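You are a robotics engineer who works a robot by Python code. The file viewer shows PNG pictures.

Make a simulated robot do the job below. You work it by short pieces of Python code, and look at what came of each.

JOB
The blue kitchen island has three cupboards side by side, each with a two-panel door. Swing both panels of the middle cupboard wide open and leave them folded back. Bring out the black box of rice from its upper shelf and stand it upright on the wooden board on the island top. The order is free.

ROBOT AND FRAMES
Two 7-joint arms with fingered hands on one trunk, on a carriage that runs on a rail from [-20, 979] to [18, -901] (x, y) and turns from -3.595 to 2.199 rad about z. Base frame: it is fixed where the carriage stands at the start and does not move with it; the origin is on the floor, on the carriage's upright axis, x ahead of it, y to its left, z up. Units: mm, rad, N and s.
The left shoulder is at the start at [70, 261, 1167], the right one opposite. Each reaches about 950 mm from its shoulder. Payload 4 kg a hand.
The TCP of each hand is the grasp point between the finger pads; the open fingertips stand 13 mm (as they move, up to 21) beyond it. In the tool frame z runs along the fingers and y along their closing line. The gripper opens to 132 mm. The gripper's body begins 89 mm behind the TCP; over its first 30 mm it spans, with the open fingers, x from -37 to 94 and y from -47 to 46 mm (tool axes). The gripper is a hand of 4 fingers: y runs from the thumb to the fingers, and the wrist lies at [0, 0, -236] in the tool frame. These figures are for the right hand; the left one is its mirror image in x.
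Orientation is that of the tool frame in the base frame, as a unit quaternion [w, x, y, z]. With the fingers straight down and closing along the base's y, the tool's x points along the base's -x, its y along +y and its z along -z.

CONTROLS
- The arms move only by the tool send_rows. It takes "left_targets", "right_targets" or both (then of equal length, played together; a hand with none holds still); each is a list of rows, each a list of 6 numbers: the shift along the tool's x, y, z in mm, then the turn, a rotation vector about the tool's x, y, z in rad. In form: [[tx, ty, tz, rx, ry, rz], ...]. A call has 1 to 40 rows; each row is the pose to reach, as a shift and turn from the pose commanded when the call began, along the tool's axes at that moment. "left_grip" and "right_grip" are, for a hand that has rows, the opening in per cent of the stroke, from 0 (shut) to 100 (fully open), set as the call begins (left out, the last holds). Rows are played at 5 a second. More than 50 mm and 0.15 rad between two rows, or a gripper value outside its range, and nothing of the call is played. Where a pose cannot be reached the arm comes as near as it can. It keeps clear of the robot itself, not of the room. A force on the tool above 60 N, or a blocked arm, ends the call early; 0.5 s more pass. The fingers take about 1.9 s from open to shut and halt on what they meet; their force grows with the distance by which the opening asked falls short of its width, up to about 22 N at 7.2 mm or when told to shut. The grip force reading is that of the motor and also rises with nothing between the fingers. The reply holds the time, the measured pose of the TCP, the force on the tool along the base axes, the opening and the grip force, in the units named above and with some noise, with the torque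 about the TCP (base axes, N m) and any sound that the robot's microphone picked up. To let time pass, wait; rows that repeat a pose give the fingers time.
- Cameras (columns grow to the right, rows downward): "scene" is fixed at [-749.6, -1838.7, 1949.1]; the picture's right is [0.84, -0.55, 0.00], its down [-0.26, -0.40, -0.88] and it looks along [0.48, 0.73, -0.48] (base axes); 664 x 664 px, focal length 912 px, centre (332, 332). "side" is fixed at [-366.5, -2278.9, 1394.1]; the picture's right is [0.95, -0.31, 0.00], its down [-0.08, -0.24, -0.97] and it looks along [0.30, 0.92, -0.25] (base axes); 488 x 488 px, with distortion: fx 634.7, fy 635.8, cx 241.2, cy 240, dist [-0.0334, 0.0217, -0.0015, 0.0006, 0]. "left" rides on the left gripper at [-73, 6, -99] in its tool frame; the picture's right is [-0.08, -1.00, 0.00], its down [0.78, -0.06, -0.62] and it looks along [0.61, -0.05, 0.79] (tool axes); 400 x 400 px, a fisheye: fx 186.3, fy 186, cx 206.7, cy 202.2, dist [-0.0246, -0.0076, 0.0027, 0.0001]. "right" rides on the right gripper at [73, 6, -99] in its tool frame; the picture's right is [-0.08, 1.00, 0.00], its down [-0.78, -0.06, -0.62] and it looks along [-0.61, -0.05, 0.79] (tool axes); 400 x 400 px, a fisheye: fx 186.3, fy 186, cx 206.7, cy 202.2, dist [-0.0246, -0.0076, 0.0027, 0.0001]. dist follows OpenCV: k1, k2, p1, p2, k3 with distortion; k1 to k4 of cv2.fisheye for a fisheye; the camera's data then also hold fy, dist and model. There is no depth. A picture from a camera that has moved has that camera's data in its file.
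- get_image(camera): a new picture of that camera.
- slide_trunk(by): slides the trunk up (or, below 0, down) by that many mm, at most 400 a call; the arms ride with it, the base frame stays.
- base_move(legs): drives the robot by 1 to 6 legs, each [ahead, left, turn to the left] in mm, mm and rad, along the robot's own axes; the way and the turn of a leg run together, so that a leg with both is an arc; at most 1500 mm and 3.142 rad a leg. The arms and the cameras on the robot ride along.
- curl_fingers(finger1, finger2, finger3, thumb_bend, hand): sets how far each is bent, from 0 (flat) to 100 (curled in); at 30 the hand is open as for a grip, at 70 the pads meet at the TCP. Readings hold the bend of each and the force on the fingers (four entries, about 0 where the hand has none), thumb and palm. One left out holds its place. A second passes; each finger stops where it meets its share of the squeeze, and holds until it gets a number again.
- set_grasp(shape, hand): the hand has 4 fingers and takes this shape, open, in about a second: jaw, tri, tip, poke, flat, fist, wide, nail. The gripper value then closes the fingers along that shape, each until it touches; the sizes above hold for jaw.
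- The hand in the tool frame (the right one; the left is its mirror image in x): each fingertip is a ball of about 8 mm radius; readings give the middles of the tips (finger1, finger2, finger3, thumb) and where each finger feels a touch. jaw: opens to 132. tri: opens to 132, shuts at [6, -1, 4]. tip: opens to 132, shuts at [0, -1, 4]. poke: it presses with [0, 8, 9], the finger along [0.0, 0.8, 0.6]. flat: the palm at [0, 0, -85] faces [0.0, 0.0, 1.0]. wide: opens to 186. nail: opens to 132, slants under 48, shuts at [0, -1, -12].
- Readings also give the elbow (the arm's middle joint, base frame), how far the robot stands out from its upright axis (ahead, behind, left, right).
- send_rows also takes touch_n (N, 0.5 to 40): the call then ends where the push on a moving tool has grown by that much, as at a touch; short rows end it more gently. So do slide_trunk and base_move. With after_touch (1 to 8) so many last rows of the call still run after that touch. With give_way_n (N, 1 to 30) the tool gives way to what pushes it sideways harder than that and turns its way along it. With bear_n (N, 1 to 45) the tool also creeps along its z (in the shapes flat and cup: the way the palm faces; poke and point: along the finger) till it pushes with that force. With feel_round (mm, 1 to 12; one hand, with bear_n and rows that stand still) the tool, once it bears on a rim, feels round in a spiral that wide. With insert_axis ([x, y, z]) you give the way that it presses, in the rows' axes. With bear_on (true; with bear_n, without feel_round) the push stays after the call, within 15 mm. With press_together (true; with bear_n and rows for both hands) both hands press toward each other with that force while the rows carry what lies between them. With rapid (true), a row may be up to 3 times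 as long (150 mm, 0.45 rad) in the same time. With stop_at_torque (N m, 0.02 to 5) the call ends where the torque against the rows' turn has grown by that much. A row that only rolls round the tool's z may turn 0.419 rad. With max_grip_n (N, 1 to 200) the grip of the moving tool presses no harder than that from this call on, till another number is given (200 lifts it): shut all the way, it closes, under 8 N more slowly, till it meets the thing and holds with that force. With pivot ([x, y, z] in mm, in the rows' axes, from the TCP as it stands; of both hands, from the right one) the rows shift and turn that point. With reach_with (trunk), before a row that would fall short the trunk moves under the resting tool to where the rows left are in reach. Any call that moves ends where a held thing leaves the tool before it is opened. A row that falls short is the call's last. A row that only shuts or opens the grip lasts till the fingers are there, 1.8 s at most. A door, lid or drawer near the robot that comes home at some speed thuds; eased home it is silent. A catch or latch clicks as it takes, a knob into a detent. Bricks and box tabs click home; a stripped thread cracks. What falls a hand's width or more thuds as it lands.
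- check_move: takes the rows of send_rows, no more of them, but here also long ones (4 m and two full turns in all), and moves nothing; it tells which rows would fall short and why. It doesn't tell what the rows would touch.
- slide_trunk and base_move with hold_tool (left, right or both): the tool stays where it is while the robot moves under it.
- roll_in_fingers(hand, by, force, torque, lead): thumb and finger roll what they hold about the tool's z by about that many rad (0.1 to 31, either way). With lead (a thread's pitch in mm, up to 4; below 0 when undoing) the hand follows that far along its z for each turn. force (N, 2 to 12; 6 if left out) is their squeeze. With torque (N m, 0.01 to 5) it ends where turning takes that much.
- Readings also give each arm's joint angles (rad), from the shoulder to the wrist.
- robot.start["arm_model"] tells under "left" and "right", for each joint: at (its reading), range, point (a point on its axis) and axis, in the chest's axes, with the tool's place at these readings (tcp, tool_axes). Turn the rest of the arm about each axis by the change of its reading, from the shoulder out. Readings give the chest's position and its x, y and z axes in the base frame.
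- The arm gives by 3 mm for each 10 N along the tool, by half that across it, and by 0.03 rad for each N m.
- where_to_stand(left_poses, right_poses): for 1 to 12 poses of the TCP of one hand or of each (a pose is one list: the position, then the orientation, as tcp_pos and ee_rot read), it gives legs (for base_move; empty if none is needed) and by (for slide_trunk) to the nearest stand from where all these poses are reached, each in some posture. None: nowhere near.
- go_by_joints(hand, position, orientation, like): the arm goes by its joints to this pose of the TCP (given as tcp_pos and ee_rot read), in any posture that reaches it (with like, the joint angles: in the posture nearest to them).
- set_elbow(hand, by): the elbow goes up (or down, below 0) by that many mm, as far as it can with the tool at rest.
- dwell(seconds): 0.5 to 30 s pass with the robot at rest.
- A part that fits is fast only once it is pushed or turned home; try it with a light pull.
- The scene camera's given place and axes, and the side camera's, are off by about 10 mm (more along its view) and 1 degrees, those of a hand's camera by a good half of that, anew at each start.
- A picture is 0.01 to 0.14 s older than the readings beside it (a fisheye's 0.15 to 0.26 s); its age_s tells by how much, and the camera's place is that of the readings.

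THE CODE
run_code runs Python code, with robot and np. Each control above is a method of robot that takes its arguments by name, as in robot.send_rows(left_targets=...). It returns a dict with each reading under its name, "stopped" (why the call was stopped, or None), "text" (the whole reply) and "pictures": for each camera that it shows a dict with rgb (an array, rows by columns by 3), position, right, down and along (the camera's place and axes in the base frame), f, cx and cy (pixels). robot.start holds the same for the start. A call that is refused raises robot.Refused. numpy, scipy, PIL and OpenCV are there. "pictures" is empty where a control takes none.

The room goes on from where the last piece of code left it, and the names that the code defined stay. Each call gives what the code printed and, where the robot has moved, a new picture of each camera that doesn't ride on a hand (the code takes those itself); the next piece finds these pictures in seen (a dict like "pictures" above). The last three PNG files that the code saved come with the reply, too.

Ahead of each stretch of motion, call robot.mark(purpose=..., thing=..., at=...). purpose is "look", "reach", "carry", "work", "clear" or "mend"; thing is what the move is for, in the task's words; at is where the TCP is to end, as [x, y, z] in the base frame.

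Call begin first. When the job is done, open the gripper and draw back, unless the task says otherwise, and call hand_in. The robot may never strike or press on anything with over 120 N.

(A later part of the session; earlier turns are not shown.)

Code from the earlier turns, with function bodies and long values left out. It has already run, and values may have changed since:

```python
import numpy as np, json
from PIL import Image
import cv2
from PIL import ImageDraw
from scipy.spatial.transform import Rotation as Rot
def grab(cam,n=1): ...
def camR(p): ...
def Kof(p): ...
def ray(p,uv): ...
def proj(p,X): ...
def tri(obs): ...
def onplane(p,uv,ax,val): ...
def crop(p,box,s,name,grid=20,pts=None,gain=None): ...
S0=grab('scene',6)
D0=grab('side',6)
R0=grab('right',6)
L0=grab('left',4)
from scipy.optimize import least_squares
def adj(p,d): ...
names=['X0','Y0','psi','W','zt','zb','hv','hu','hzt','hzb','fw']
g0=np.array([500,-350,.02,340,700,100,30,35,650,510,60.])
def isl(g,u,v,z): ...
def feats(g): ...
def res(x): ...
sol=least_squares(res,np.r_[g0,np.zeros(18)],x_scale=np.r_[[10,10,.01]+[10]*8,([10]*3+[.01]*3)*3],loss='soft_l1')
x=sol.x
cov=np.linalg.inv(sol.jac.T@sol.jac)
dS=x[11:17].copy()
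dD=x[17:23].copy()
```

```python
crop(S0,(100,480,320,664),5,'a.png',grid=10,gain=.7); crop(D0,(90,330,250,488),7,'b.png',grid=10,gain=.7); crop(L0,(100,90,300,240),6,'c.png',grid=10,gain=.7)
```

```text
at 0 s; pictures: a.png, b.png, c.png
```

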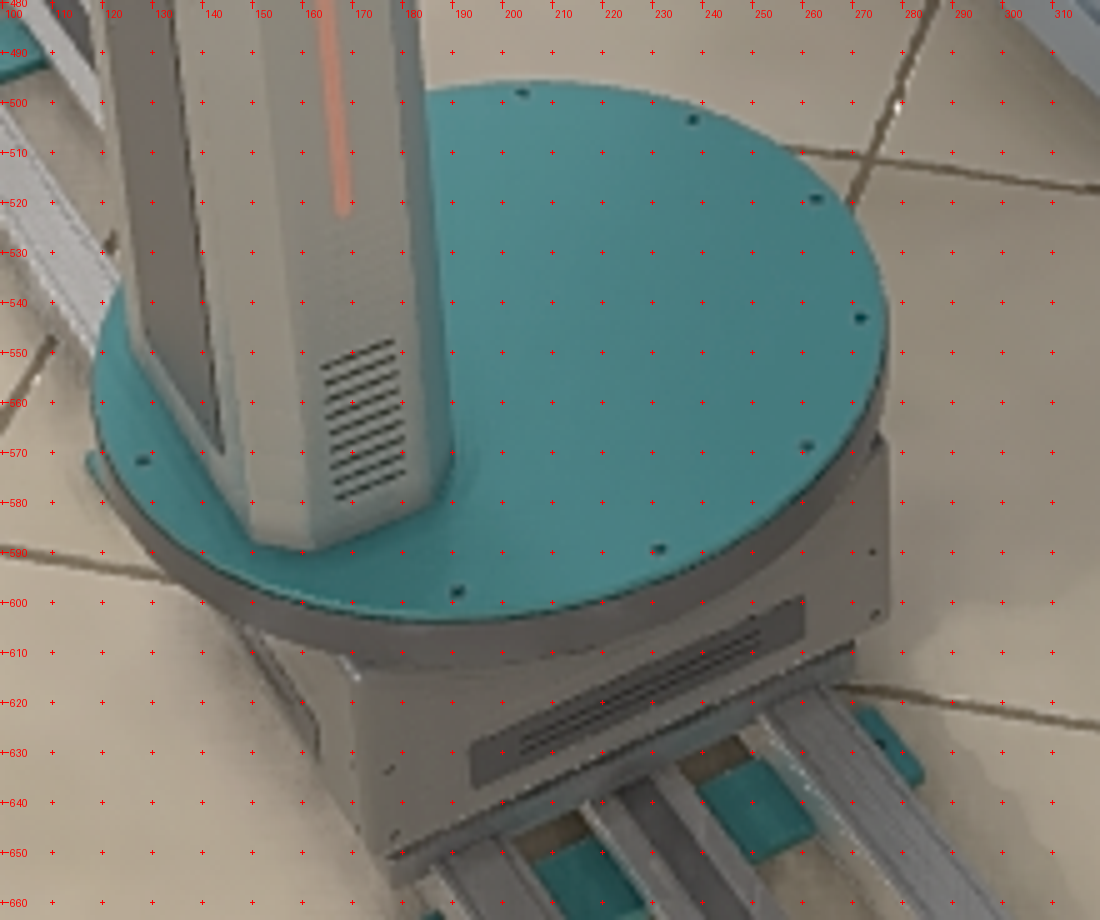

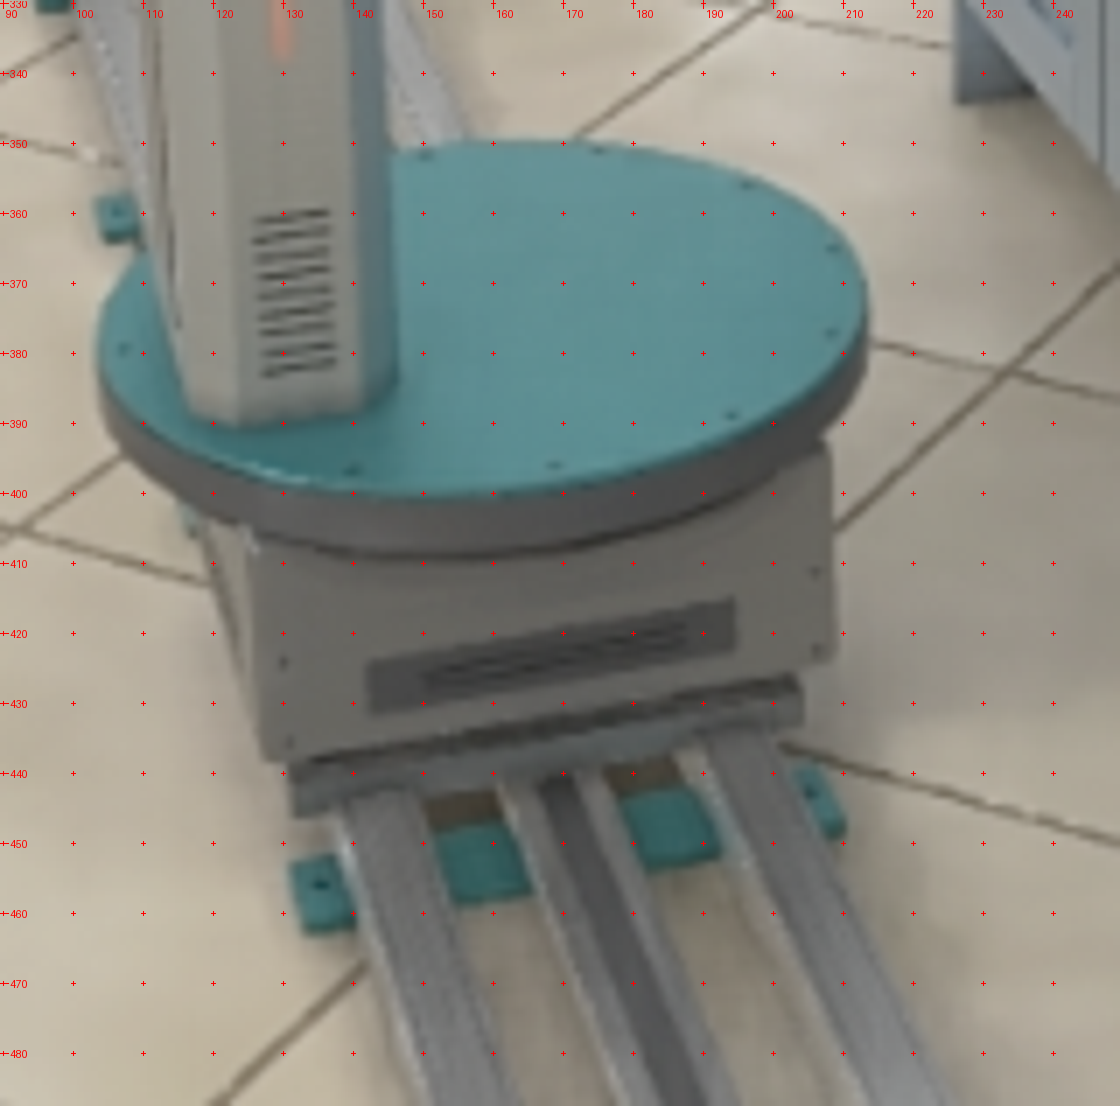

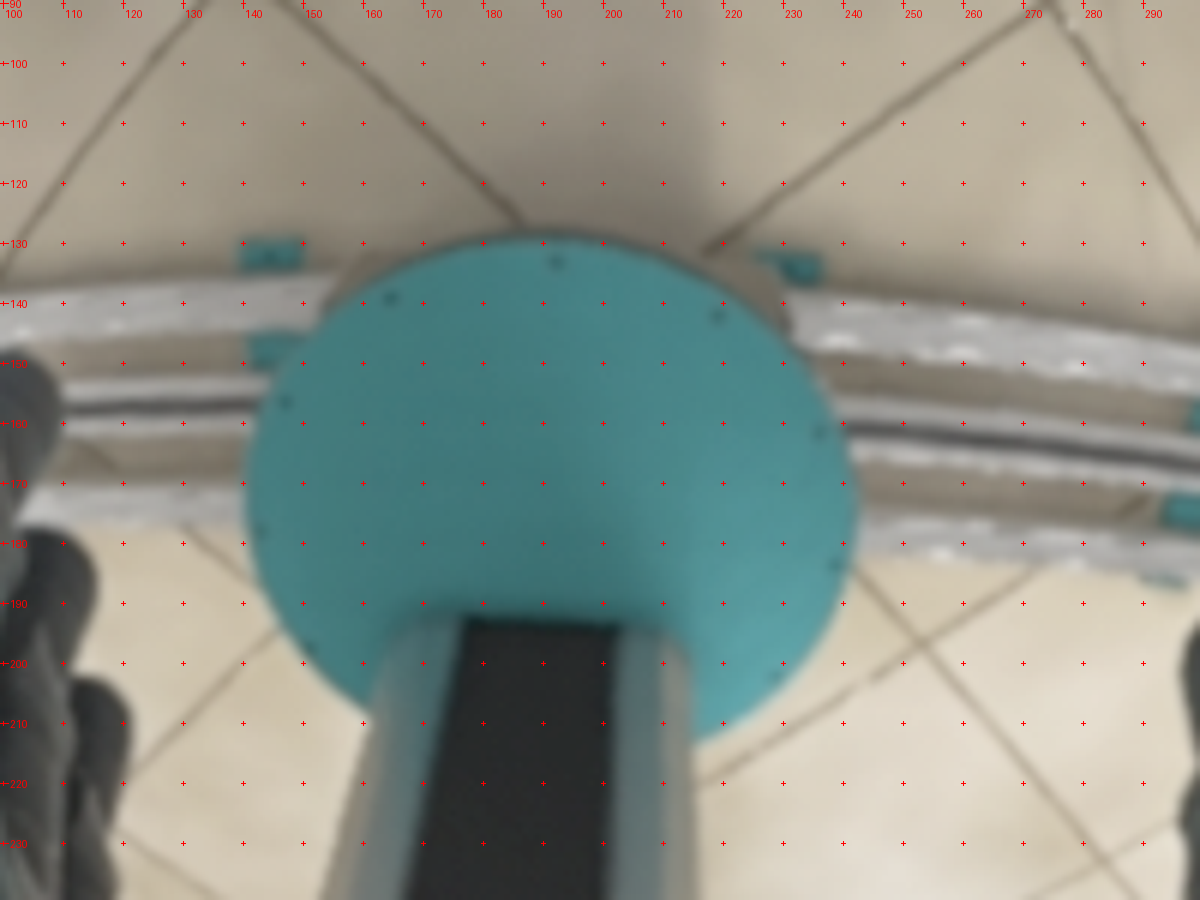

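```python
bolts={0:dict(L=(192.3,133.2),S=(262.7,519.3),D=(208.5,365)),-30:dict(L=(219.3,142.3),S=(271.7,543),D=(208.5,377)),-60:dict(L=(236.3,161.5),S=(261,568.7),D=(194,388.7)),
-90:dict(L=(238.8,183.5),S=(231.3,589.3),D=(168.7,396)),-120:dict(L=(229,202),S=(191,597.7),D=(140,396.5)),-180:dict(S=(128,571.7),D=(107,379.3)),
30:dict(L=(164.7,139.2),S=(238.3,503.3),D=(196.3,355.7)),60:dict(L=(147,156.5),S=(204,498),D=(175,351)),90:dict(L=(143,178),D=(150.3,351.7))}
def res2(x):
    g=x[:11]; cams=dict(S=adj(S0,x[11:17]),D=adj(D0,x[17:23]),R=adj(R0,x[23:29]),L=adj(L0,x[29:35])); r=[]
    F=feats(g)
    for a,o in bolts.items():
        t=np.radians(a)+x[37]; F.append((np.array([x[35]*np.cos(t),x[35]*np.sin(t),x[36]]),o))
    F.append((np.r_[x[38:40],0],dict(S=(272.5,511),D=(233,382.5),L=(272,87.5)) if False else dict(S=(272.5,511),D=(233.5,382.7))))
    F.append((np.r_[x[40:42],0],dict(S=(390.3,636),D=(287,460),R=(239.5,106))))
    for X,o in F:
        for k,uv in o.items(): r+=list((proj(cams[k],X)-uv)/0.7)
    for i,(a,b) in enumerate([(12,.017),(12,.017),(4,.008),(4,.008)]):
        r+=list(x[11+6*i:14+6*i]/a)+list(x[14+6*i:17+6*i]/b)
    return np.array(r)
x0=np.r_[x,np.zeros(6),195,240,0,400,200,400,-200]
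sol=least_squares(res2,x0,x_scale='jac',loss='soft_l1')
x2=sol.x; cov=np.linalg.inv(sol.jac.T@sol.jac)
for n,a,s in zip(names,x2,np.sqrt(np.diag(cov))): print(n,round(a,4),round(s,4))
print(x2[11:35].reshape(4,6),x2[35:]); print(np.round(res2(x2)*.7,1))
G=x2[:11].copy(); dS=x2[11:17].copy(); dD=x2[17:23].copy(); dR=x2[23:29].copy(); dL=x2[29:35].copy()
Sc=adj(S0,dS); Dc=adj(D0,dD)
print('disc',onplane(Sc,(277,544),2,x2[36]),onplane(Sc,(185,603.5),2,x2[36]))
print('box corner',tri([(Sc,(277,568)),(Dc,(208,394.5))]),tri([(Sc,(170.5,615)),(Dc,(125.7,407))]),tri([(Sc,(277.3,603)),(Dc,(208.7,423.5))]))
for xx in (450,460,470,480): print(xx,'top edge',onplane(Sc,(660,502),0,xx),onplane(Sc,(660,520),0,xx),onplane(Dc,(430,282),0,xx),onplane(Dc,(430,299),0,xx),onplane(Dc,(208.7,169.5),0,xx),onplane(Dc,(208.7,177),0,xx))
```

```text
X0 496.3859 2.1142
Y0 -331.3478 3.4229
psi 0.0256 0.0034
W 333.6034 1.2249
zt 702.3222 2.016
zb 106.6302 3.7281
hv 29.8872 0.5905
hu 37.8887 1.1251
hzt 657.3405 2.0568
hzb 516.9975 2.2351
fw 57.865 0.9315
[[-4.984 13.507 15.599  0.    -0.017  0.009]
 [ 3.118 -9.945  0.085 -0.004  0.003  0.014]
 [ 6.387 10.997 -1.801 -0.001  0.002 -0.015]
 [-0.652  0.896 -0.649  0.002  0.002 -0.001]] [ 203.399  246.049   -0.001  389.019  280.095  405.191 -365.915]
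[-1.7 -0.9 -1.  -0.1  1.  -1.2  0.8  1.9 -0.3 -0.3  1.3  1.   1.   0.6 -0.3  0.2 -1.  -1.7 -0.  -0.7 -0.5 -0.3 -1.2 -1.3  3.8 -0.6  0.2  0.4 -0.2 -0.1  1.8
  1.7  1.1  0.4 -1.3 -0.3 -0.3 -0.2 -0.1  0.2 -1.3 -0.4 -0.3 -0.4  0.3  0.1 -0.6 -0.1 -0.3  0.2 -0.9 -0.1 -0.  -0.2  0.1 -0.3 -0.1  0.2  0.4 -0.2  0.1  0.
  0.  -0.1  0.1  0.1  0.8  0.3  0.8  0.1 -0.5 -0.2  1.3  0.8  0.3 -0.1 -0.5  0.2  1.3  2.1  1.1  2.4 -0.7 -0.8 -0.1 -0.1  0.2  0.4 -0.  -1.  -0.4  0.4 -0.4
 -1.2  0.   0.1  0.3  0.1  0.1 -0.1  0.1  0.2 -0.1 -0.1  0.2  0.7  0.   0.1 -0.3 -0.4  0.4 -0.2 -0.3  0.1  0.1  0.5 -0.1  0.  -0.1 -0.3  0.2  0.4  0.  -0.3
 -0.1 -0.2 -0.2  0.4 -0.2 -0.  -0.2  0.   0.   0.2 -0.1  0.1  0.2  0.1 -0.   0.3 -0.1  0.1  0.2  0.2 -0.1  0.2  0.1 -0.3  0.  -0.2  0.1 -0.  -0.5 -0.4  0.1
  0.2  0.2  0.  -0.2 -0.4  0.4 -0.1  0.2  0.   0.3 -0.4  0.1 -0.1 -0.2  0.1 -0.  -0.5 -0.4  0.4 -0.4  0.3 -0.3  0.8  0.9  0.  -0.7  0.4  0.2 -0.6  0.  -0.2
  0.1  0.6  1.1  1.9 -0.3 -0.   0.1 -1.3 -0.1  0.2 -0.1  0.1  0.1 -0.1]
disc [ 186.52  -113.877  246.049] [-123.503 -185.659  246.049]
box corner (array([ 160.615, -157.23 ,  204.162]), [0.8336972010288741, 0.8336972010287295]) (array([-155.228, -162.424,  204.438]), [1.4171008950774784, 1.417100895077238]) (array([ 158.807, -161.203,   80.473]), [1.0591510215587647, 1.0591510215588493])
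450 top edge [  450.    -1058.366   930.463] [  450.    -1066.499   895.07 ] [  450.    -1108.275   932.768] [  450.    -1113.567   893.624] [450.    926.03  899.923] [450.    928.307 859.99 ]
460 top edge [  460.    -1052.      921.878] [  460.   -1060.2    886.19] [  460.    -1093.76    927.095] [  460.    -1099.118   887.47 ] [460.    965.555 893.847] [460.    967.859 853.422]
470 top edge [  470.    -1045.634   913.292] [  470.    -1053.902   877.31 ] [  470.    -1079.246   921.422] [  470.    -1084.668   881.316] [ 470.    1005.079  887.77 ] [ 470.    1007.412  846.855]
480 top edge [  480.    -1039.268   904.706] [  480.    -1047.604   868.431] [  480.    -1064.732   915.749] [  480.    -1070.219   875.161] [ 480.    1044.604  881.693] [ 480.    1046.965  840.287]
at 0 s; pictures: none, as the robot has not moved
```

```python
AM=robot.start['arm_model']
def q2R(q): return Rot.from_quat([q[1],q[2],q[3],q[0]]).as_matrix()
def R2q(R):
    q=Rot.from_matrix(R).as_quat(); return [float(q[3]),float(q[0]),float(q[1]),float(q[2])]
def fk(h,q,chest=np.array([0,0,1167.4]),CR=np.eye(3)):
    m=AM[h]; R=np.eye(3); t=np.zeros(3); pts=[]; axs=[]
    for i in range(7):
        p=np.array(m['point'][i]); a=np.array(m['axis'][i]); a=a/np.linalg.norm(a)
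        pts.append(R@p+t); axs.append(R@a)
        Ri=Rot.from_rotvec(a*(q[i]-m['at'][i])).as_matrix()
        t=t+R@(p-Ri@p); R=R@Ri
    T=R@np.array(m['tcp'])+t; RT=R@np.array(m['tool_axes']).T
    return CR@T+chest, CR@RT, np.array(pts)@CR.T+chest, np.array(axs)@CR.T
def ik(h,P,R,q0,chest,CR=np.eye(3),w=3.,elbow=None,we=.02):
    lo,hi=np.array(AM[h]['range']).T
    def f(q):
        T,RT,pts,_=fk(h,q,chest,CR)
        r=[T-P,300*Rot.from_matrix(RT@R.T).as_rotvec(),w*(q-q0)]
        if elbow is not None: r.append(we*(pts[3]-elbow))
        return np.concatenate(r)
    s=least_squares(f,np.clip(q0,lo+.031,hi-.031),bounds=(lo+.03,hi-.03))
    return s.x,np.linalg.norm(s.fun[:6])
def handR(h,yaw,pitch,camup=True,roll=0):
    # yaw: heading of fingers (deg, from +x to the left); pitch: deg downward
    y,p=np.radians([yaw,pitch]); z=np.array([np.cos(y)*np.cos(p),np.sin(y)*np.cos(p),-np.sin(p)])
    up=np.array([np.cos(y)*np.sin(p),np.sin(y)*np.sin(p),np.cos(p)])
    x=up*(1 if (h=='right')==camup else -1)
    return np.c_[x,np.cross(z,x),z]@Rot.from_rotvec([0,0,np.radians(roll)]).as_matrix()
def rows_from(P0,R0_,poses):
    return [[float(v) for v in np.r_[R0_.T@(P-P0),Rot.from_matrix(R0_.T@R).as_rotvec()]] for P,R in poses]
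st=robot.start
PL=np.array(st['left_tcp_pos']); RL=q2R(st['left_ee_rot'])
tgt=(np.array([380,30,630.]),handR('left',0,20))
r=robot.check_move(left_targets=rows_from(PL,RL,[tgt])); print({k:v for k,v in r.items() if k!='pictures'})
PR=np.array(st['right_tcp_pos']); RR=q2R(st['right_ee_rot'])
for cu in (True,False):
    tgt=(np.array([330,-200,630.]),handR('right',0,20,cu))
    r=robot.check_move(right_targets=rows_from(PR,RR,[tgt])); print(r['text'])
print(robot.where_to_stand(left_poses=[list(isl(G,-38,30,600))+R2q(handR('left',0,20))]))
```

```text
{'stopped': None, 'text': 'left hand would fall short: row 1 (row 1: joint 3, 5 at its end (1 is at the shoulder); short by 18.0 mm and 0.105 rad; another posture of the arm reaches the last pose; with reach_with the robot looks for a place from which the rows are in reach)\nleft fingertips at the last pose, as now bent (base frame): [[394.0, 105.0, 650.0], [386.0, 105.0, 629.0], [378.0, 105.0, 607.0], [385.0, -45.0, 629.0]]', 'left hand would fall short': 'row 1 (row 1: joint 3, 5 at its end (1 is at the shoulder); short by 18.0 mm and 0.105 rad; another posture of the arm reaches the last pose; with reach_with the robot looks for a place from which the rows are in reach)', 'left fingertips at the last pose, as now bent (base frame)': [[394.0, 105.0, 650.0], [386.0, 105.0, 629.0], [378.0, 105.0, 607.0], [385.0, -45.0, 629.0]]}
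every row is in reach
right fingertips at the last pose, as now bent (base frame): [[343.0, -273.0, 650.0], [336.0, -273.0, 628.0], [328.0, -273.0, 607.0], [335.0, -124.0, 629.0]]
every row is in reach
right fingertips at the last pose, as now bent (base frame): [[328.0, -125.0, 607.0], [336.0, -125.0, 628.0], [343.0, -125.0, 650.0], [335.0, -274.0, 629.0]]
{'stopped': None, 'text': 'legs: [[4.2, -204.9, 0.0]]\nby: -100.0', 'legs': [[4.2, -204.9, 0.0]], 'by': -100.0, 'pictures': {}}
at 0 s; pictures: scene, side
```

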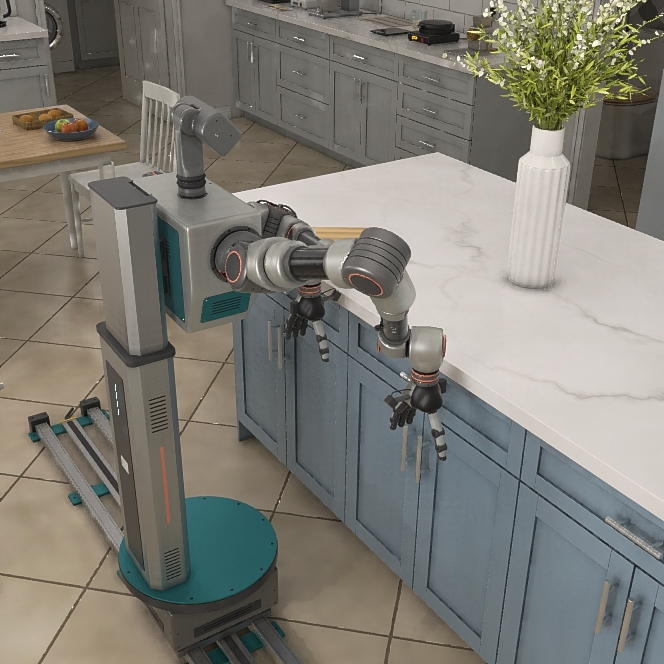

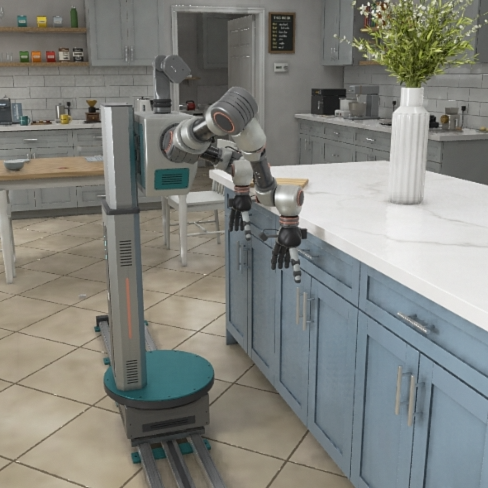

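```python
rng=np.random.default_rng(0)
def family(h,P,R,chest,n=40,CR=np.eye(3)):
    lo,hi=np.array(AM[h]['range']).T; out=[]
    for _ in range(n):
        q,e=ik(h,P,R,rng.uniform(lo,hi),chest,CR,w=.3)
        if e<1.5 and all(np.abs(q-o).max()>.45 for o in out): out.append(q)
    out.sort(key=lambda q:(q[5]>0,q[1]))
    for q in out:
        pts=fk(h,q,chest,CR)[2]; print('  ',np.round(q,2),'elbow',np.round(pts[3]),'margin',round(min((q-lo).min(),(hi-q).min()),2))
    return out
C=np.array([6.5,-331,1167.4])
import time; t0=time.time()
print('L handle'); family('left',np.array([458,-301,600.]),handR('left',0,20),C,30)
print('R handle up'); family('right',np.array([458,-361,600.]),handR('right',0,20),C,30)
print('R handle down'); family('right',np.array([458,-361,600.]),handR('right',0,20,False),C,30)
print(time.time()-t0)
```

```text
L handle
   [-0.43 -0.33 -0.1   1.43 -2.83 -0.23 -2.21] elbow [ -43. -195.  836.] margin 0.03
   [-0.23  0.02 -0.7   1.29 -1.73 -0.7  -2.83] elbow [ 14. -84. 799.] margin 0.18
   [ 0.61  0.21 -2.15  1.38 -0.61 -1.58 -2.44] elbow [276. -18. 855.] margin 0.42
   [ 0.25  0.27 -1.57  1.32 -1.03 -1.29 -2.7 ] elbow [168.  -2. 811.] margin 0.3
   [-0.47 -0.37 -0.2   1.71  1.74  0.16 -0.56] elbow [ -52. -211.  846.] margin 0.03
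   [ 0.8   0.11 -2.11  1.59  2.72  1.71  0.53] elbow [332. -55. 895.] margin 0.14
   [ 0.01  0.23 -1.06  1.69  2.05  1.07 -0.1 ] elbow [ 96. -10. 799.] margin 0.63
R handle up
   [-0.43 -0.33 -0.1   1.43 -2.83 -0.23 -2.21] elbow [ -43. -467.  836.] margin 0.03
   [ 0.84  0.05 -2.54  1.44 -0.26 -1.73 -2.17] elbow [ 338. -595.  900.] margin 0.03
   [ 0.42  0.26 -1.84  1.34 -0.85 -1.43 -2.6 ] elbow [ 218. -660.  828.] margin 0.4
   [-0.47 -0.37 -0.2   1.71  1.73  0.16 -0.56] elbow [ -52. -451.  846.] margin 0.03
   [ 0.87  0.04 -2.22  1.56  2.83  1.74  0.63] elbow [ 349. -583.  912.] margin 0.03
   [-0.03  0.21 -1.01  1.69  2.02  1.02 -0.13] elbow [  83. -646.  797.] margin 0.62
   [ 0.36  0.29 -1.52  1.66  2.28  1.4   0.12] elbow [ 208. -670.  826.] margin 0.58
R handle down
   [-0.38 -0.2  -0.3   1.34 -2.28 -0.39  0.54] elbow [ -30. -507.  819.] margin 0.2
   [-0.25 -0.01 -0.65  1.29 -1.78 -0.67  0.32] elbow [   7. -570.  801.] margin 0.39
   [ 0.75  0.14 -2.37  1.41 -0.42 -1.67  0.84] elbow [ 313. -621.  879.] margin 0.2
   [ 0.22  0.26 -1.51  1.31 -1.08 -1.25  0.42] elbow [ 157. -658.  808.] margin 0.66
   [-0.47 -0.37 -0.2   1.71  1.74  0.16  2.58] elbow [ -52. -451.  846.] margin 0.03
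   [-0.09  0.18 -0.92  1.7   1.98  0.94  2.97] elbow [  60. -633.  796.] margin 0.03
10.156962633132935
at 0 s; pictures: none, as the robot has not moved
```

```python
def spheres(h,q,chest,CR=np.eye(3),op=50):
    T,R,p,a=fk(h,q,chest,CR); sg=1 if h=='right' else -1; S=[]
    sh,el,wr=p[1],p[3],p[5]; a6=a[5]*sg*(-1)
    ua=-a[2] if np.dot(a[2],el-sh)<0 else a[2]
    for t in np.linspace(.25,1,5): S.append(('upper',sh+ua*373*t,62))
    S.append(('elbow',el,70)); S.append(('elbow',p[4],62))
    yk=wr+a6*68
    for t in np.linspace(0.25,1,5): S.append(('fore',p[4]+(yk-p[4])*t,50 if t<.6 else 45))
    S.append(('wrist',wr,55))
    for z in (-180,-140,-110): S.append(('hand',T+R@[0,0,z],48))
    S.append(('cam',T+R@[73*sg,6,-99],24))
    for z in (-70,-35,5):
        f=(z+89)/94; yy=30*(1-f)+(op/2+8)*f
        for xx in (-23,0,23): S.append(('finger',T+R@[xx,yy,z],9 if z>0 else 12))
        S.append(('thumb',T+R@[0,-yy-2,z],9 if z>0 else 12))
    return S
def overlay(p,SS,name,s=2,box=None):
    im=Image.fromarray(p['rgb']).resize((p['rgb'].shape[1]*s,p['rgb'].shape[0]*s),Image.BICUBIC); d=ImageDraw.Draw(im)
    for n,c,r in SS:
        u,v=(proj(p,c)+.5)*s; rr=r*p['f']/np.dot(c-p['position'],p['along'])*s; d.ellipse([u-rr,v-rr,u+rr,v+rr],outline=(0,255,0))
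    if box: im=im.crop([b*s for b in box])
    im.save(name)
C0=np.array([0,0,1167.4]); qL0=np.array(st['left_joint angles']); qR0=np.array(st['right_joint angles'])
SS=spheres('left',qL0,C0,op=132)+spheres('right',qR0,C0,op=132)
overlay(Sc,SS,'a.png',3,(80,80,480,480)); overlay(Dc,SS,'b.png',4,(90,40,340,300))
def toisl(X):
    c,s=np.cos(G[2]),np.sin(G[2]); d=np.array(X)[:2]-G[:2]; return np.array([c*d[0]+s*d[1],-s*d[0]+c*d[1],X[2]])
def boxd(p,lo,hi):
    d=np.maximum(np.array(lo)-p,p-np.array(hi)); return np.linalg.norm(np.maximum(d,0))+min(d.max(),0)
OBS={'body':([0,-1020,0],[900,1020,880]),'top':([-38,-1300,870],[1000,1300,915]),'dh':([-45,-75,775],[0,75,800]),'dhL':([-45,590,775],[0,745,800]),'dhR':([-45,-745,775],[0,-590,800]),
 'hM':([-45,-37,515],[0,37,660]),'hL':([-45,630,515],[0,705,660]),'hR':([-45,-705,515],[0,-630,660])}
def clear(SS,obs=None,skip=()):
    return min((round(boxd(toisl(c),*b)-r),n,k) for n,c,r in SS for k,b in (obs or OBS).items() if n not in skip)
for nm,h,q0,qg,cu in [('L B1','left',qL0,[0.01,.23,-1.06,1.69,2.05,1.07,-.1],True),('L B2','left',qL0,[.25,.27,-1.57,1.32,-1.03,-1.29,-2.7],True),('L B3','left',qL0,[.22,.26,-1.51,1.31,-1.08,-1.25,.42],False),('R B1','right',qR0,[0.01,.23,-1.06,1.69,2.05,1.07,-.1],True)]:
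    P=np.array([350,-301 if h=='left' else -361,660.])
    q1,e=ik(h,P,handR(h,0,20,cu),np.array(qg),C,w=1); print(nm,q1,e)
    for t in np.linspace(0,1,9):
        q=q0+(q1-q0)*t; T,R,p,a=fk(h,q,C); print('   ',T.round(),R[:,2].round(2),p[3].round(),clear(spheres(h,q,C)))
```

```text
L B1 [-0.184  0.318 -1.155  2.004  1.927  1.225 -0.212] 0.0018947858342379734
    [ 339. -377.  807.] [ 0.  0. -1.] [ 419.  -55. 1019.] (24, 'cam', 'top')
    [ 194. -371.  853.] [-0.6  -0.03 -0.8 ] [390. -46. 965.] (7, 'elbow', 'top')
    [ 123. -360.  961.] [-0.96 -0.04 -0.27] [352. -37. 917.] (18, 'elbow', 'top')
    [ 145. -344. 1072.] [-0.93 -0.02  0.36] [307. -27. 876.] (59, 'elbow', 'top')
    [ 240. -323. 1127.] [-0.53  0.01  0.85] [256. -18. 843.] (38, 'wrist', 'top')
    [ 359. -303. 1093.] [0.07 0.06 1.  ] [200.  -9. 820.] (62, 'wrist', 'top')
    [ 440. -289.  975.] [0.64 0.09 0.76] [142.   0. 806.] (24, 'finger', 'top')
    [ 440. -287.  811.] [0.97 0.08 0.25] [ 82.  10. 802.] (-2, 'finger', 'dh')
    [ 350. -301.  660.] [ 0.94 -0.   -0.34] [ 22.  19. 808.] (85, 'finger', 'hM')
L B2 [ 0.107  0.339 -1.631  1.622 -1.137 -1.5   -2.856] 0.0021626603783453146
    [ 339. -377.  807.] [ 0.  0. -1.] [ 419.  -55. 1019.] (24, 'cam', 'top')
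    [ 274. -451.  790.] [-0.26 -0.34 -0.9 ] [396. -45. 975.] (4, 'elbow', 'top')
    [ 235. -518.  808.] [-0.38 -0.66 -0.65] [367. -35. 935.] (3, 'elbow', 'top')
    [ 237. -565.  838.] [-0.3  -0.89 -0.35] [333. -25. 899.] (36, 'elbow', 'top')
    [ 276. -582.  855.] [-0.04 -0.99 -0.1 ] [295. -15. 869.] (78, 'elbow', 'top')
    [ 332. -561.  841.] [ 0.32 -0.95  0.  ] [253.  -5. 844.] (75, 'cam', 'top')
    [ 378. -502.  793.] [ 0.67 -0.74 -0.04] [208.   5. 825.] (70, 'finger', 'dh')
    [ 388. -411.  724.] [ 0.89 -0.41 -0.19] [161.  15. 813.] (55, 'finger', 'dh')
    [ 350. -301.  660.] [ 0.94 -0.   -0.34] [113.  25. 808.] (85, 'finger', 'hM')
L B3 [ 0.061  0.337 -1.569  1.619 -1.176 -1.455  0.266] 0.0022134550574002703
    [ 339. -377.  807.] [ 0.  0. -1.] [ 419.  -55. 1019.] (24, 'cam', 'top')
    [ 274. -452.  790.] [-0.26 -0.35 -0.9 ] [395. -45. 973.] (4, 'elbow', 'top')
    [ 237. -519.  809.] [-0.37 -0.66 -0.65] [365. -35. 932.] (4, 'elbow', 'top')
    [ 240. -566.  839.] [-0.3  -0.89 -0.35] [329. -25. 895.] (38, 'elbow', 'top')
    [ 279. -582.  857.] [-0.04 -0.99 -0.1 ] [289. -15. 864.] (82, 'fore', 'dh')
    [ 335. -561.  843.] [ 0.32 -0.95  0.01] [244.  -6. 840.] (89, 'thumb', 'top')
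    [ 380. -502.  794.] [ 0.67 -0.74 -0.04] [197.   4. 821.] (73, 'thumb', 'dh')
    [ 389. -411.  725.] [ 0.89 -0.41 -0.19] [148.  14. 810.] (61, 'thumb', 'dh')
    [ 350. -301.  660.] [ 0.94 -0.   -0.34] [ 98.  24. 806.] (82, 'finger', 'hM')
R B1 [-0.184  0.317 -1.155  2.004  1.927  1.225 -0.212] 0.0018927240070578484
    [ 342. -850.  792.] [ 0.  0. -1.] [ 142. -938. 1294.] (82, 'hand', 'top')
    [ 339. -771.  738.] [ 0.11  0.35 -0.93] [ 118. -960. 1221.] (99, 'hand', 'top')
    [ 348. -693.  708.] [ 0.28  0.59 -0.76] [  95. -965. 1145.] (113, 'finger', 'body')
    [ 363. -626.  694.] [ 0.48  0.69 -0.54] [  74. -953. 1069.] (96, 'finger', 'body')
    [ 378. -570.  687.] [ 0.67  0.66 -0.34] [  56. -924.  996.] (82, 'finger', 'body')
    [ 388. -523.  680.] [ 0.82  0.53 -0.21] [  42. -880.  932.] (79, 'finger', 'body')
    [ 387. -475.  670.] [ 0.93  0.34 -0.17] [  32. -823.  877.] (87, 'finger', 'body')
    [ 375. -423.  662.] [ 0.96  0.15 -0.22] [  25. -756.  835.] (73, 'thumb', 'hM')
    [ 350. -361.  660.] [ 0.94  0.   -0.34] [  22. -681.  808.] (86, 'finger', 'hM')
at 0 s; pictures: a.png, b.png
```

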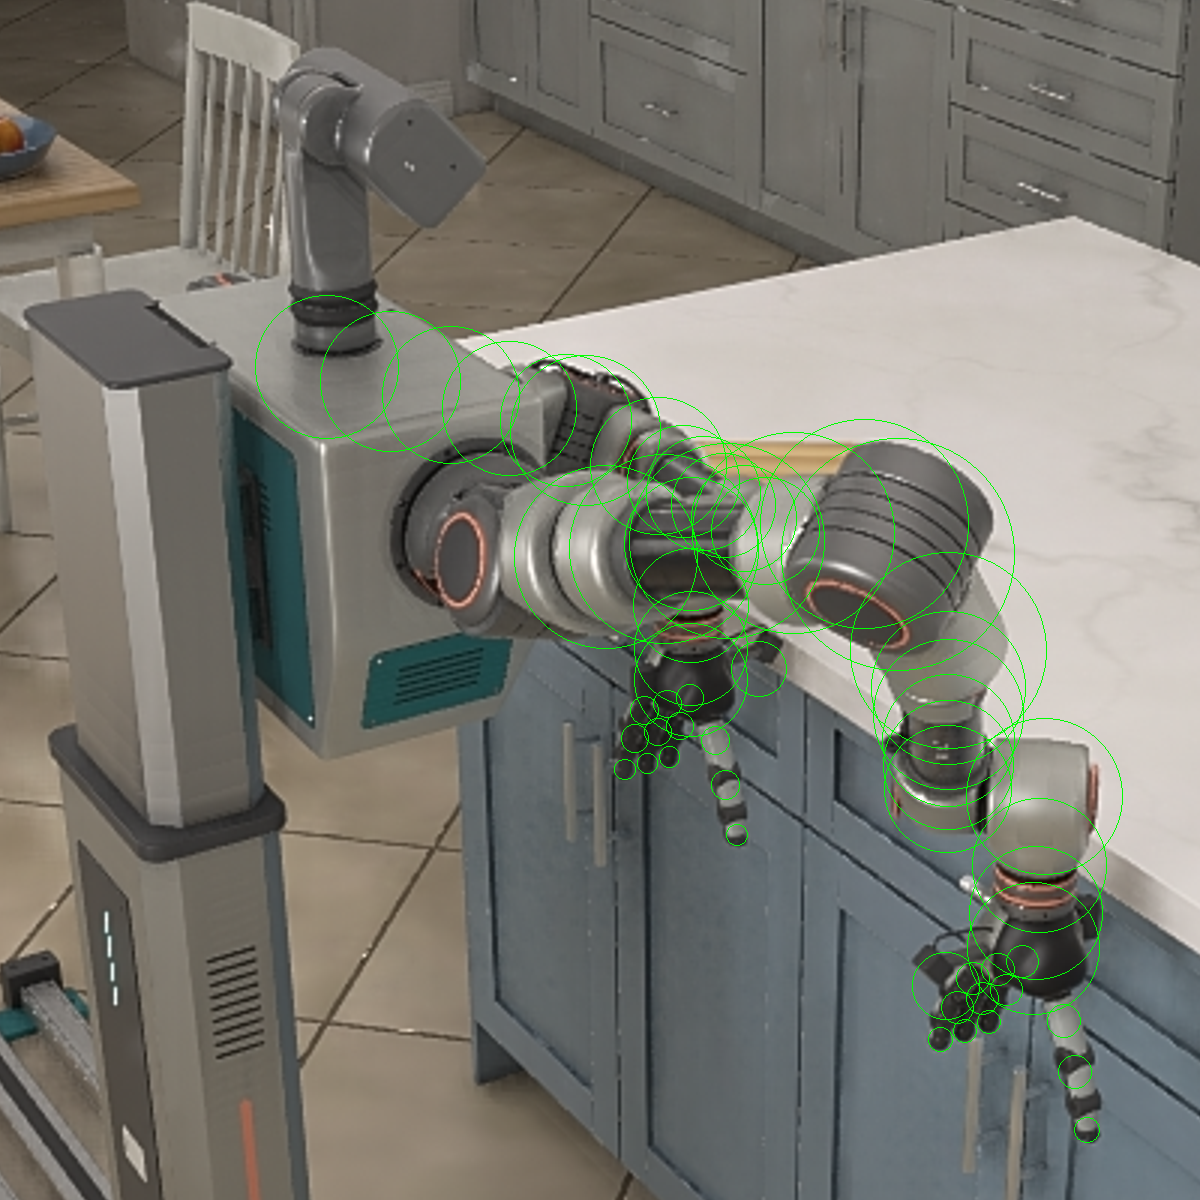

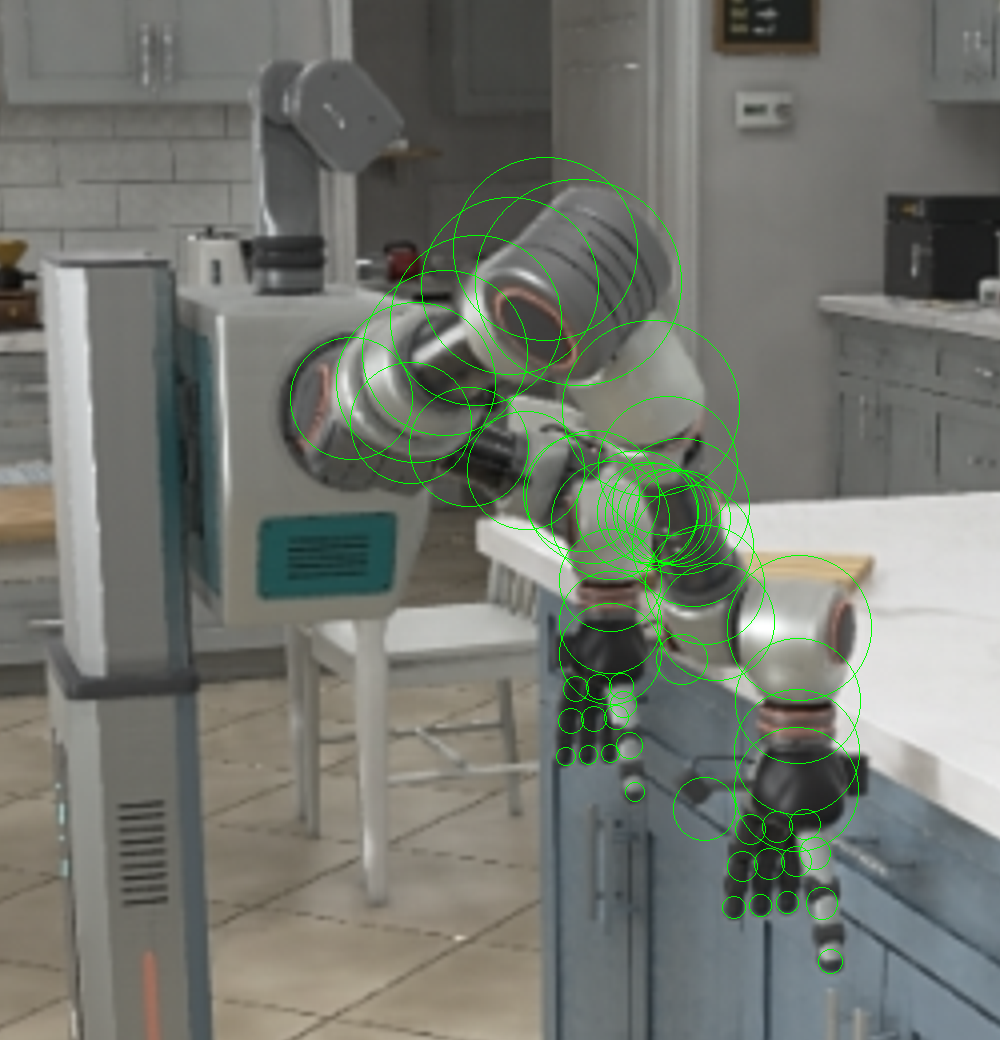

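```python
HU={'left':5.,'right':5.}; HV={'left':G[3],'right':-G[3]}
def doorpt(h,th,r,n,z):
    s=1 if h=='left' else -1; t=np.radians(th)
    rv=np.array([-np.sin(t),-s*np.cos(t)]); nv=np.array([-np.cos(t),s*np.sin(t)])
    uv=np.array([HU[h],HV[h]])+r*rv+(n+HU[h])*nv
    return isl(G,uv[0],uv[1],z)
def todoor(h,th,X):
    s=1 if h=='left' else -1; t=np.radians(th); p=toisl(X); d=p[:2]-[HU[h],HV[h]]
    return np.array([d@[-np.sin(t),-s*np.cos(t)],d@[-np.cos(t),s*np.sin(t)]-HU[h],p[2]])
def doorclear(h,th,SS,skip=()):
    return min((round(boxd(todoor(h,th,c),[0,-20,106],[334,0,702])-r),n) for n,c,r in SS if n not in skip)
PSI=np.degrees(G[2])
def doorpath(h,cu):
    s=1 if h=='left' else -1; out=[]
    for th in np.linspace(0,90,7): out.append((th,doorpt(h,th,304,38,590),handR(h,PSI-s*.68*th,15+10*th/90,cu)))
    for r,n,z,yw,pt in [(320,85,630,-58,28),(325,75,720,-40,38),(315,10,760,-10,48),(300,-55,735,20,50),(290,-60,665,35,45)]:
        out.append((90,doorpt(h,90,r,n,z),handR(h,PSI+s*yw,pt,cu)))
    for th in np.linspace(90,172,6): f=(th-90)/82; out.append((th,doorpt(h,th,290,-40,660),handR(h,PSI+s*(35-10*f),45-15*f,cu)))
    return out
def sim(h,q,path,chest,CR=np.eye(3)):
    lo,hi=np.array(AM[h]['range']).T
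    for th,P,R in path:
        q,e=ik(h,P,R,np.array(q),chest,CR,w=2); SS=spheres(h,q,chest,CR); p=fk(h,q,chest,CR)[2]
        print(int(th),P.round(),q.round(2),'m',round(min((q-lo).min(),(hi-q).min()),2),'e',round(e,1),'el',p[3].round(),'wr',p[5].round(),clear(SS,skip=('finger','thumb')),doorclear(h,th,SS))
    return q
print('B1'); sim('left',[0.01,.23,-1.06,1.69,2.05,1.07,-.1],doorpath('left',True),C)
print('B2'); sim('left',[-.1,.2,-1.2,1.32,-1.3,-1.0,-2.7],doorpath('left',True),C)
print('B3'); sim('left',[-.1,.2,-1.2,1.32,-1.3,-1.0,.4],doorpath('left',False),C)
```

```text
0.0 el [ 39. 115. 845.] wr [  98. -171.  664.] (199, 'cam', 'hM') (19, 'thumb')
45 [ 252. -189.  590.] [-0.18  0.82 -1.37  1.98  1.65  0.87  0.27] m 0.53 e 0.0 el [ 34. 181. 893.] wr [ 58. -80. 671.] (264, 'cam', 'dh') (16, 'thumb')
60 [ 211. -120.  590.] [-0.16  1.02 -1.48  1.97  1.41  0.81  0.51] m 0.54 e 0.0 el [ 43. 231. 948.] wr [ 41.  19. 677.] (301, 'cam', 'body') (13, 'thumb')
75 [189. -43. 590.] [-0.09  1.18 -1.6   1.86  1.1   0.82  0.84] m 0.65 e 0.0 el [ 59. 262. 997.] wr [ 48. 122. 684.] (310, 'cam', 'body') (11, 'thumb')
90 [188.  37. 590.] [ 0.02  1.27 -1.72  1.65  0.76  0.9   1.18] m 0.85 e 0.0 el [  75.  277. 1028.] wr [ 80. 222. 690.] (297, 'hand', 'hL') (8, 'thumb')
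90 [171.  84. 630.] [-0.01  1.42 -1.73  1.76  0.8   0.93  1.16] m 0.76 e 0.0 el [  70.  294. 1081.] wr [ 56. 258. 741.] (294, 'cam', 'dhL') (55, 'thumb')
90 [166.  74. 720.] [-0.01  1.7  -1.77  2.32  1.38  0.82  0.72] m 0.2 e 0.0 el [  71.  303. 1186.] wr [ 20. 190. 865.] (281, 'cam', 'top') (40, 'thumb')
90 [178.   9. 760.] [ 0.71  1.41 -2.54  2.48  1.95  1.29  0.49] m 0.03 e 73.1 el [ 107.  295. 1092.] wr [ -8.  70. 859.] (286, 'cam', 'top') (-9, 'thumb')
90 [194. -55. 735.] [ 0.5   0.84 -2.    2.48  2.7   1.98  0.53] m 0.03 e 63.3 el [196. 188. 924.] wr [  59. -115.  849.] (180, 'elbow', 'top') (-11, 'finger')
90 [204. -60. 665.] [-0.01  0.81 -1.4   2.43  2.52  1.98  0.35] m 0.03 e 0.1 el [ 78. 178. 887.] wr [  70. -159.  832.] (254, 'cam', 'top') (-7, 'finger')
90 [204. -40. 660.] [-0.02  0.87 -1.4   2.43  2.54  1.93  0.39] m 0.08 e 0.0 el [ 77. 194. 902.] wr [  69. -139.  827.] (256, 'cam', 'top') (-18, 'finger')
106 [204.  43. 660.] [-0.03  1.1  -1.42  2.42  2.53  1.76  0.53] m 0.09 e 0.0 el [ 75. 249. 972.] wr [ 59. -56. 818.] (260, 'cam', 'top') (-13, 'finger')
122 [227. 123. 660.] [-0.01  1.29 -1.41  2.35  2.53  1.56  0.66] m 0.16 e 0.0 el [  80.  280. 1036.] wr [ 72.  25. 809.] (241, 'cam', 'top') (-18, 'finger')
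139 [272. 193. 660.] [ 0.04  1.41 -1.37  2.23  2.54  1.35  0.74] m 0.28 e 0.0 el [  87.  293. 1078.] wr [107.  96. 799.] (190, 'cam', 'dhL') (-13, 'finger')
155 [335. 248. 660.] [ 0.12  1.44 -1.31  2.08  2.57  1.16  0.75] m 0.29 e 0.0 el [  94.  296. 1092.] wr [161. 154. 789.] (120, 'cam', 'dhL') (-4, 'finger')
172 [411. 283. 660.] [ 0.22  1.4  -1.25  1.9   2.6   0.98  0.71] m 0.27 e 0.0 el [ 106.  292. 1081.] wr [227. 191. 778.] (48, 'cam', 'dhL') (-3, 'thumb')
B2
0 [ 458. -303.  590.] [ 0.03  0.16 -1.2   1.16 -1.44 -1.1  -2.65] m 0.35 e 0.0 el [101. -39. 796.] wr [ 229. -309.  651.] (50, 'cam', 'hM') (18, 'finger')
15 [ 380. -283.  590.] [-0.05  0.36 -1.29  1.36 -1.49 -1.04 -2.64] m 0.36 e 0.0 el [ 66.  33. 808.] wr [ 156. -249.  658.] (124, 'cam', 'hM') (20, 'finger')
30 [ 310. -244.  590.] [-0.09  0.58 -1.38  1.5  -1.59 -0.99 -2.56] m 0.44 e 0.0 el [ 52. 107. 839.] wr [  98. -171.  664.] (199, 'cam', 'hM') (19, 'thumb')
45 [ 252. -189.  590.] [-0.08  0.79 -1.48  1.57 -1.74 -0.94 -2.4 ] m 0.61 e 0.0 el [ 57. 174. 885.] wr [ 58. -80. 671.] (264, 'cam', 'dh') (16, 'thumb')
60 [ 211. -120.  590.] [-0.    0.99 -1.6   1.57 -1.95 -0.92 -2.16] m 0.84 e 0.0 el [ 75. 224. 937.] wr [ 41.  19. 677.] (300, 'elbow', 'top') (13, 'thumb')
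75 [189. -43. 590.] [ 0.13  1.14 -1.71  1.51 -2.22 -0.92 -1.88] m 0.64 e 0.0 el [ 95. 256. 985.] wr [ 48. 122. 684.] (285, 'elbow', 'top') (11, 'thumb')
90 [188.  37. 590.] [ 0.29  1.23 -1.8   1.38 -2.52 -0.98 -1.59] m 0.34 e 0.0 el [ 113.  271. 1019.] wr [ 80. 222. 690.] (256, 'fore', 'hL') (8, 'thumb')
90 [171.  84. 630.] [ 0.28  1.39 -1.81  1.48 -2.5  -0.99 -1.59] m 0.36 e 0.0 el [  96.  291. 1071.] wr [ 56. 258. 741.] (280, 'fore', 'dhL') (55, 'thumb')
90 [166.  74. 720.] [ 0.26  1.68 -1.88  1.94 -2.06 -0.8  -1.91] m 0.57 e 0.0 el [  65.  304. 1175.] wr [ 20. 190. 865.] (281, 'cam', 'top') (40, 'thumb')
90 [178.   9. 760.] [ 0.11  1.54 -2.02  2.39 -1.23 -1.17 -2.57] m 0.12 e 0.0 el [  68.  301. 1126.] wr [ 21.  33. 936.] (259, 'cam', 'top') (46, 'thumb')
90 [194. -55. 735.] [-0.03  0.98 -1.83  2.45 -0.85 -1.85 -2.66] m 0.06 e 0.0 el [ 62. 222. 934.] wr [  53. -111.  916.] (243, 'cam', 'top') (8, 'finger')
90 [204. -60. 665.] [-0.06  0.78 -1.68  2.18 -0.73 -1.93 -2.46] m 0.07 e 0.0 el [ 55. 171. 882.] wr [  70. -159.  832.] (254, 'cam', 'top') (-7, 'finger')
90 [204. -40. 660.] [-0.06  0.84 -1.68  2.18 -0.73 -1.89 -2.42] m 0.12 e 0.0 el [ 55. 187. 897.] wr [  69. -139.  827.] (256, 'cam', 'top') (-18, 'finger')
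106 [204.  43. 660.] [-0.07  1.08 -1.7   2.16 -0.78 -1.72 -2.28] m 0.29 e 0.0 el [ 58. 244. 965.] wr [ 59. -56. 818.] (260, 'cam', 'top') (-13, 'finger')
122 [227. 123. 660.] [-0.04  1.27 -1.68  2.08 -0.81 -1.53 -2.15] m 0.43 e 0.0 el [  68.  277. 1027.] wr [ 72.  25. 809.] (241, 'cam', 'top') (-18, 'finger')
139 [272. 193. 660.] [ 0.03  1.39 -1.64  1.96 -0.83 -1.33 -2.05] m 0.55 e 0.0 el [  77.  291. 1069.] wr [107.  96. 799.] (190, 'cam', 'dhL') (-13, 'finger')
155 [335. 248. 660.] [ 0.11  1.42 -1.58  1.81 -0.84 -1.13 -2.  ] m 0.7 e 0.0 el [  86.  294. 1082.] wr [161. 154. 789.] (120, 'cam', 'dhL') (-4, 'finger')
172 [411. 283. 660.] [ 0.22  1.38 -1.51  1.64 -0.85 -0.96 -2.  ] m 0.88 e 0.0 el [ 100.  290. 1070.] wr [227. 191. 778.] (48, 'cam', 'dhL') (-3, 'thumb')
B3
0 [ 458. -303.  590.] [ 0.03  0.16 -1.19  1.16 -1.44 -1.09  0.49] m 0.56 e 0.0 el [101. -39. 796.] wr [ 229. -309.  651.] (51, 'hand', 'hM') (18, 'finger')
15 [ 380. -283.  590.] [-0.05  0.36 -1.28  1.36 -1.5  -1.04  0.5 ] m 0.76 e 0.0 el [ 66.  33. 808.] wr [ 156. -249.  658.] (129, 'hand', 'hM') (15, 'finger')
30 [ 310. -244.  590.] [-0.09  0.58 -1.38  1.5  -1.59 -0.99  0.58] m 0.98 e 0.0 el [ 52. 107. 839.] wr [  98. -172.  664.] (206, 'hand', 'hM') (12, 'finger')
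45 [ 252. -189.  590.] [-0.08  0.79 -1.48  1.57 -1.74 -0.94  0.74] m 0.94 e 0.0 el [ 57. 174. 885.] wr [ 58. -80. 671.] (281, 'hand', 'body') (9, 'finger')
60 [ 211. -120.  590.] [-0.    0.99 -1.6   1.57 -1.95 -0.91  0.98] m 0.91 e 0.0 el [ 75. 224. 937.] wr [ 41.  19. 677.] (300, 'elbow', 'top') (6, 'finger')
75 [189. -43. 590.] [ 0.12  1.14 -1.71  1.51 -2.22 -0.92  1.26] m 0.64 e 0.0 el [ 95. 256. 985.] wr [ 48. 122. 684.] (285, 'elbow', 'top') (3, 'finger')
90 [188.  37. 590.] [ 0.29  1.23 -1.8   1.38 -2.52 -0.98  1.55] m 0.34 e 0.0 el [ 113.  271. 1019.] wr [ 80. 222. 690.] (256, 'fore', 'hL') (1, 'finger')
90 [171.  84. 630.] [ 0.28  1.39 -1.81  1.48 -2.5  -0.99  1.55] m 0.36 e 0.0 el [  96.  291. 1071.] wr [ 56. 258. 741.] (280, 'fore', 'dhL') (46, 'finger')
90 [166.  74. 720.] [ 0.25  1.68 -1.88  1.94 -2.06 -0.8   1.24] m 0.57 e 0.0 el [  65.  304. 1175.] wr [ 20. 190. 865.] (310, 'hand', 'top') (41, 'finger')
90 [178.   9. 760.] [ 0.11  1.54 -2.02  2.39 -1.23 -1.18  0.57] m 0.12 e 0.0 el [  68.  301. 1126.] wr [ 21.  33. 936.] (298, 'hand', 'top') (30, 'finger')
90 [194. -55. 735.] [-0.03  0.98 -1.83  2.45 -0.85 -1.85  0.48] m 0.06 e 0.0 el [ 62. 222. 934.] wr [  53. -111.  916.] (279, 'hand', 'top') (20, 'thumb')
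90 [204. -60. 665.] [-0.06  0.78 -1.68  2.18 -0.74 -1.93  0.68] m 0.08 e 0.0 el [ 55. 170. 882.] wr [  70. -159.  832.] (288, 'hand', 'top') (0, 'thumb')
90 [204. -40. 660.] [-0.07  0.84 -1.68  2.18 -0.73 -1.89  0.72] m 0.12 e 0.0 el [ 55. 187. 897.] wr [  70. -140.  827.] (290, 'hand', 'top') (-18, 'thumb')
106 [204.  43. 660.] [-0.07  1.08 -1.7   2.16 -0.78 -1.72  0.86] m 0.29 e 0.0 el [ 58. 244. 965.] wr [ 59. -56. 818.] (294, 'hand', 'top') (-15, 'thumb')
122 [227. 123. 660.] [-0.04  1.27 -1.68  2.08 -0.81 -1.53  0.99] m 0.43 e 0.0 el [  67.  277. 1027.] wr [ 72.  25. 809.] (277, 'hand', 'top') (-8, 'thumb')
139 [272. 193. 660.] [ 0.02  1.39 -1.64  1.96 -0.83 -1.33  1.09] m 0.55 e 0.0 el [  77.  291. 1068.] wr [107.  96. 799.] (221, 'hand', 'dhL') (0, 'thumb')
155 [335. 248. 660.] [ 0.11  1.42 -1.57  1.81 -0.84 -1.13  1.14] m 0.7 e 0.0 el [  86.  294. 1082.] wr [161. 153. 789.] (150, 'hand', 'dhL') (-7, 'finger')
172 [411. 283. 660.] [ 0.21  1.38 -1.51  1.64 -0.85 -0.96  1.14] m 0.88 e 0.0 el [ 100.  290. 1070.] wr [227. 191. 778.] (79, 'hand', 'dhL') (-14, 'finger')
at 0 s; pictures: none, as the robot has not moved
```

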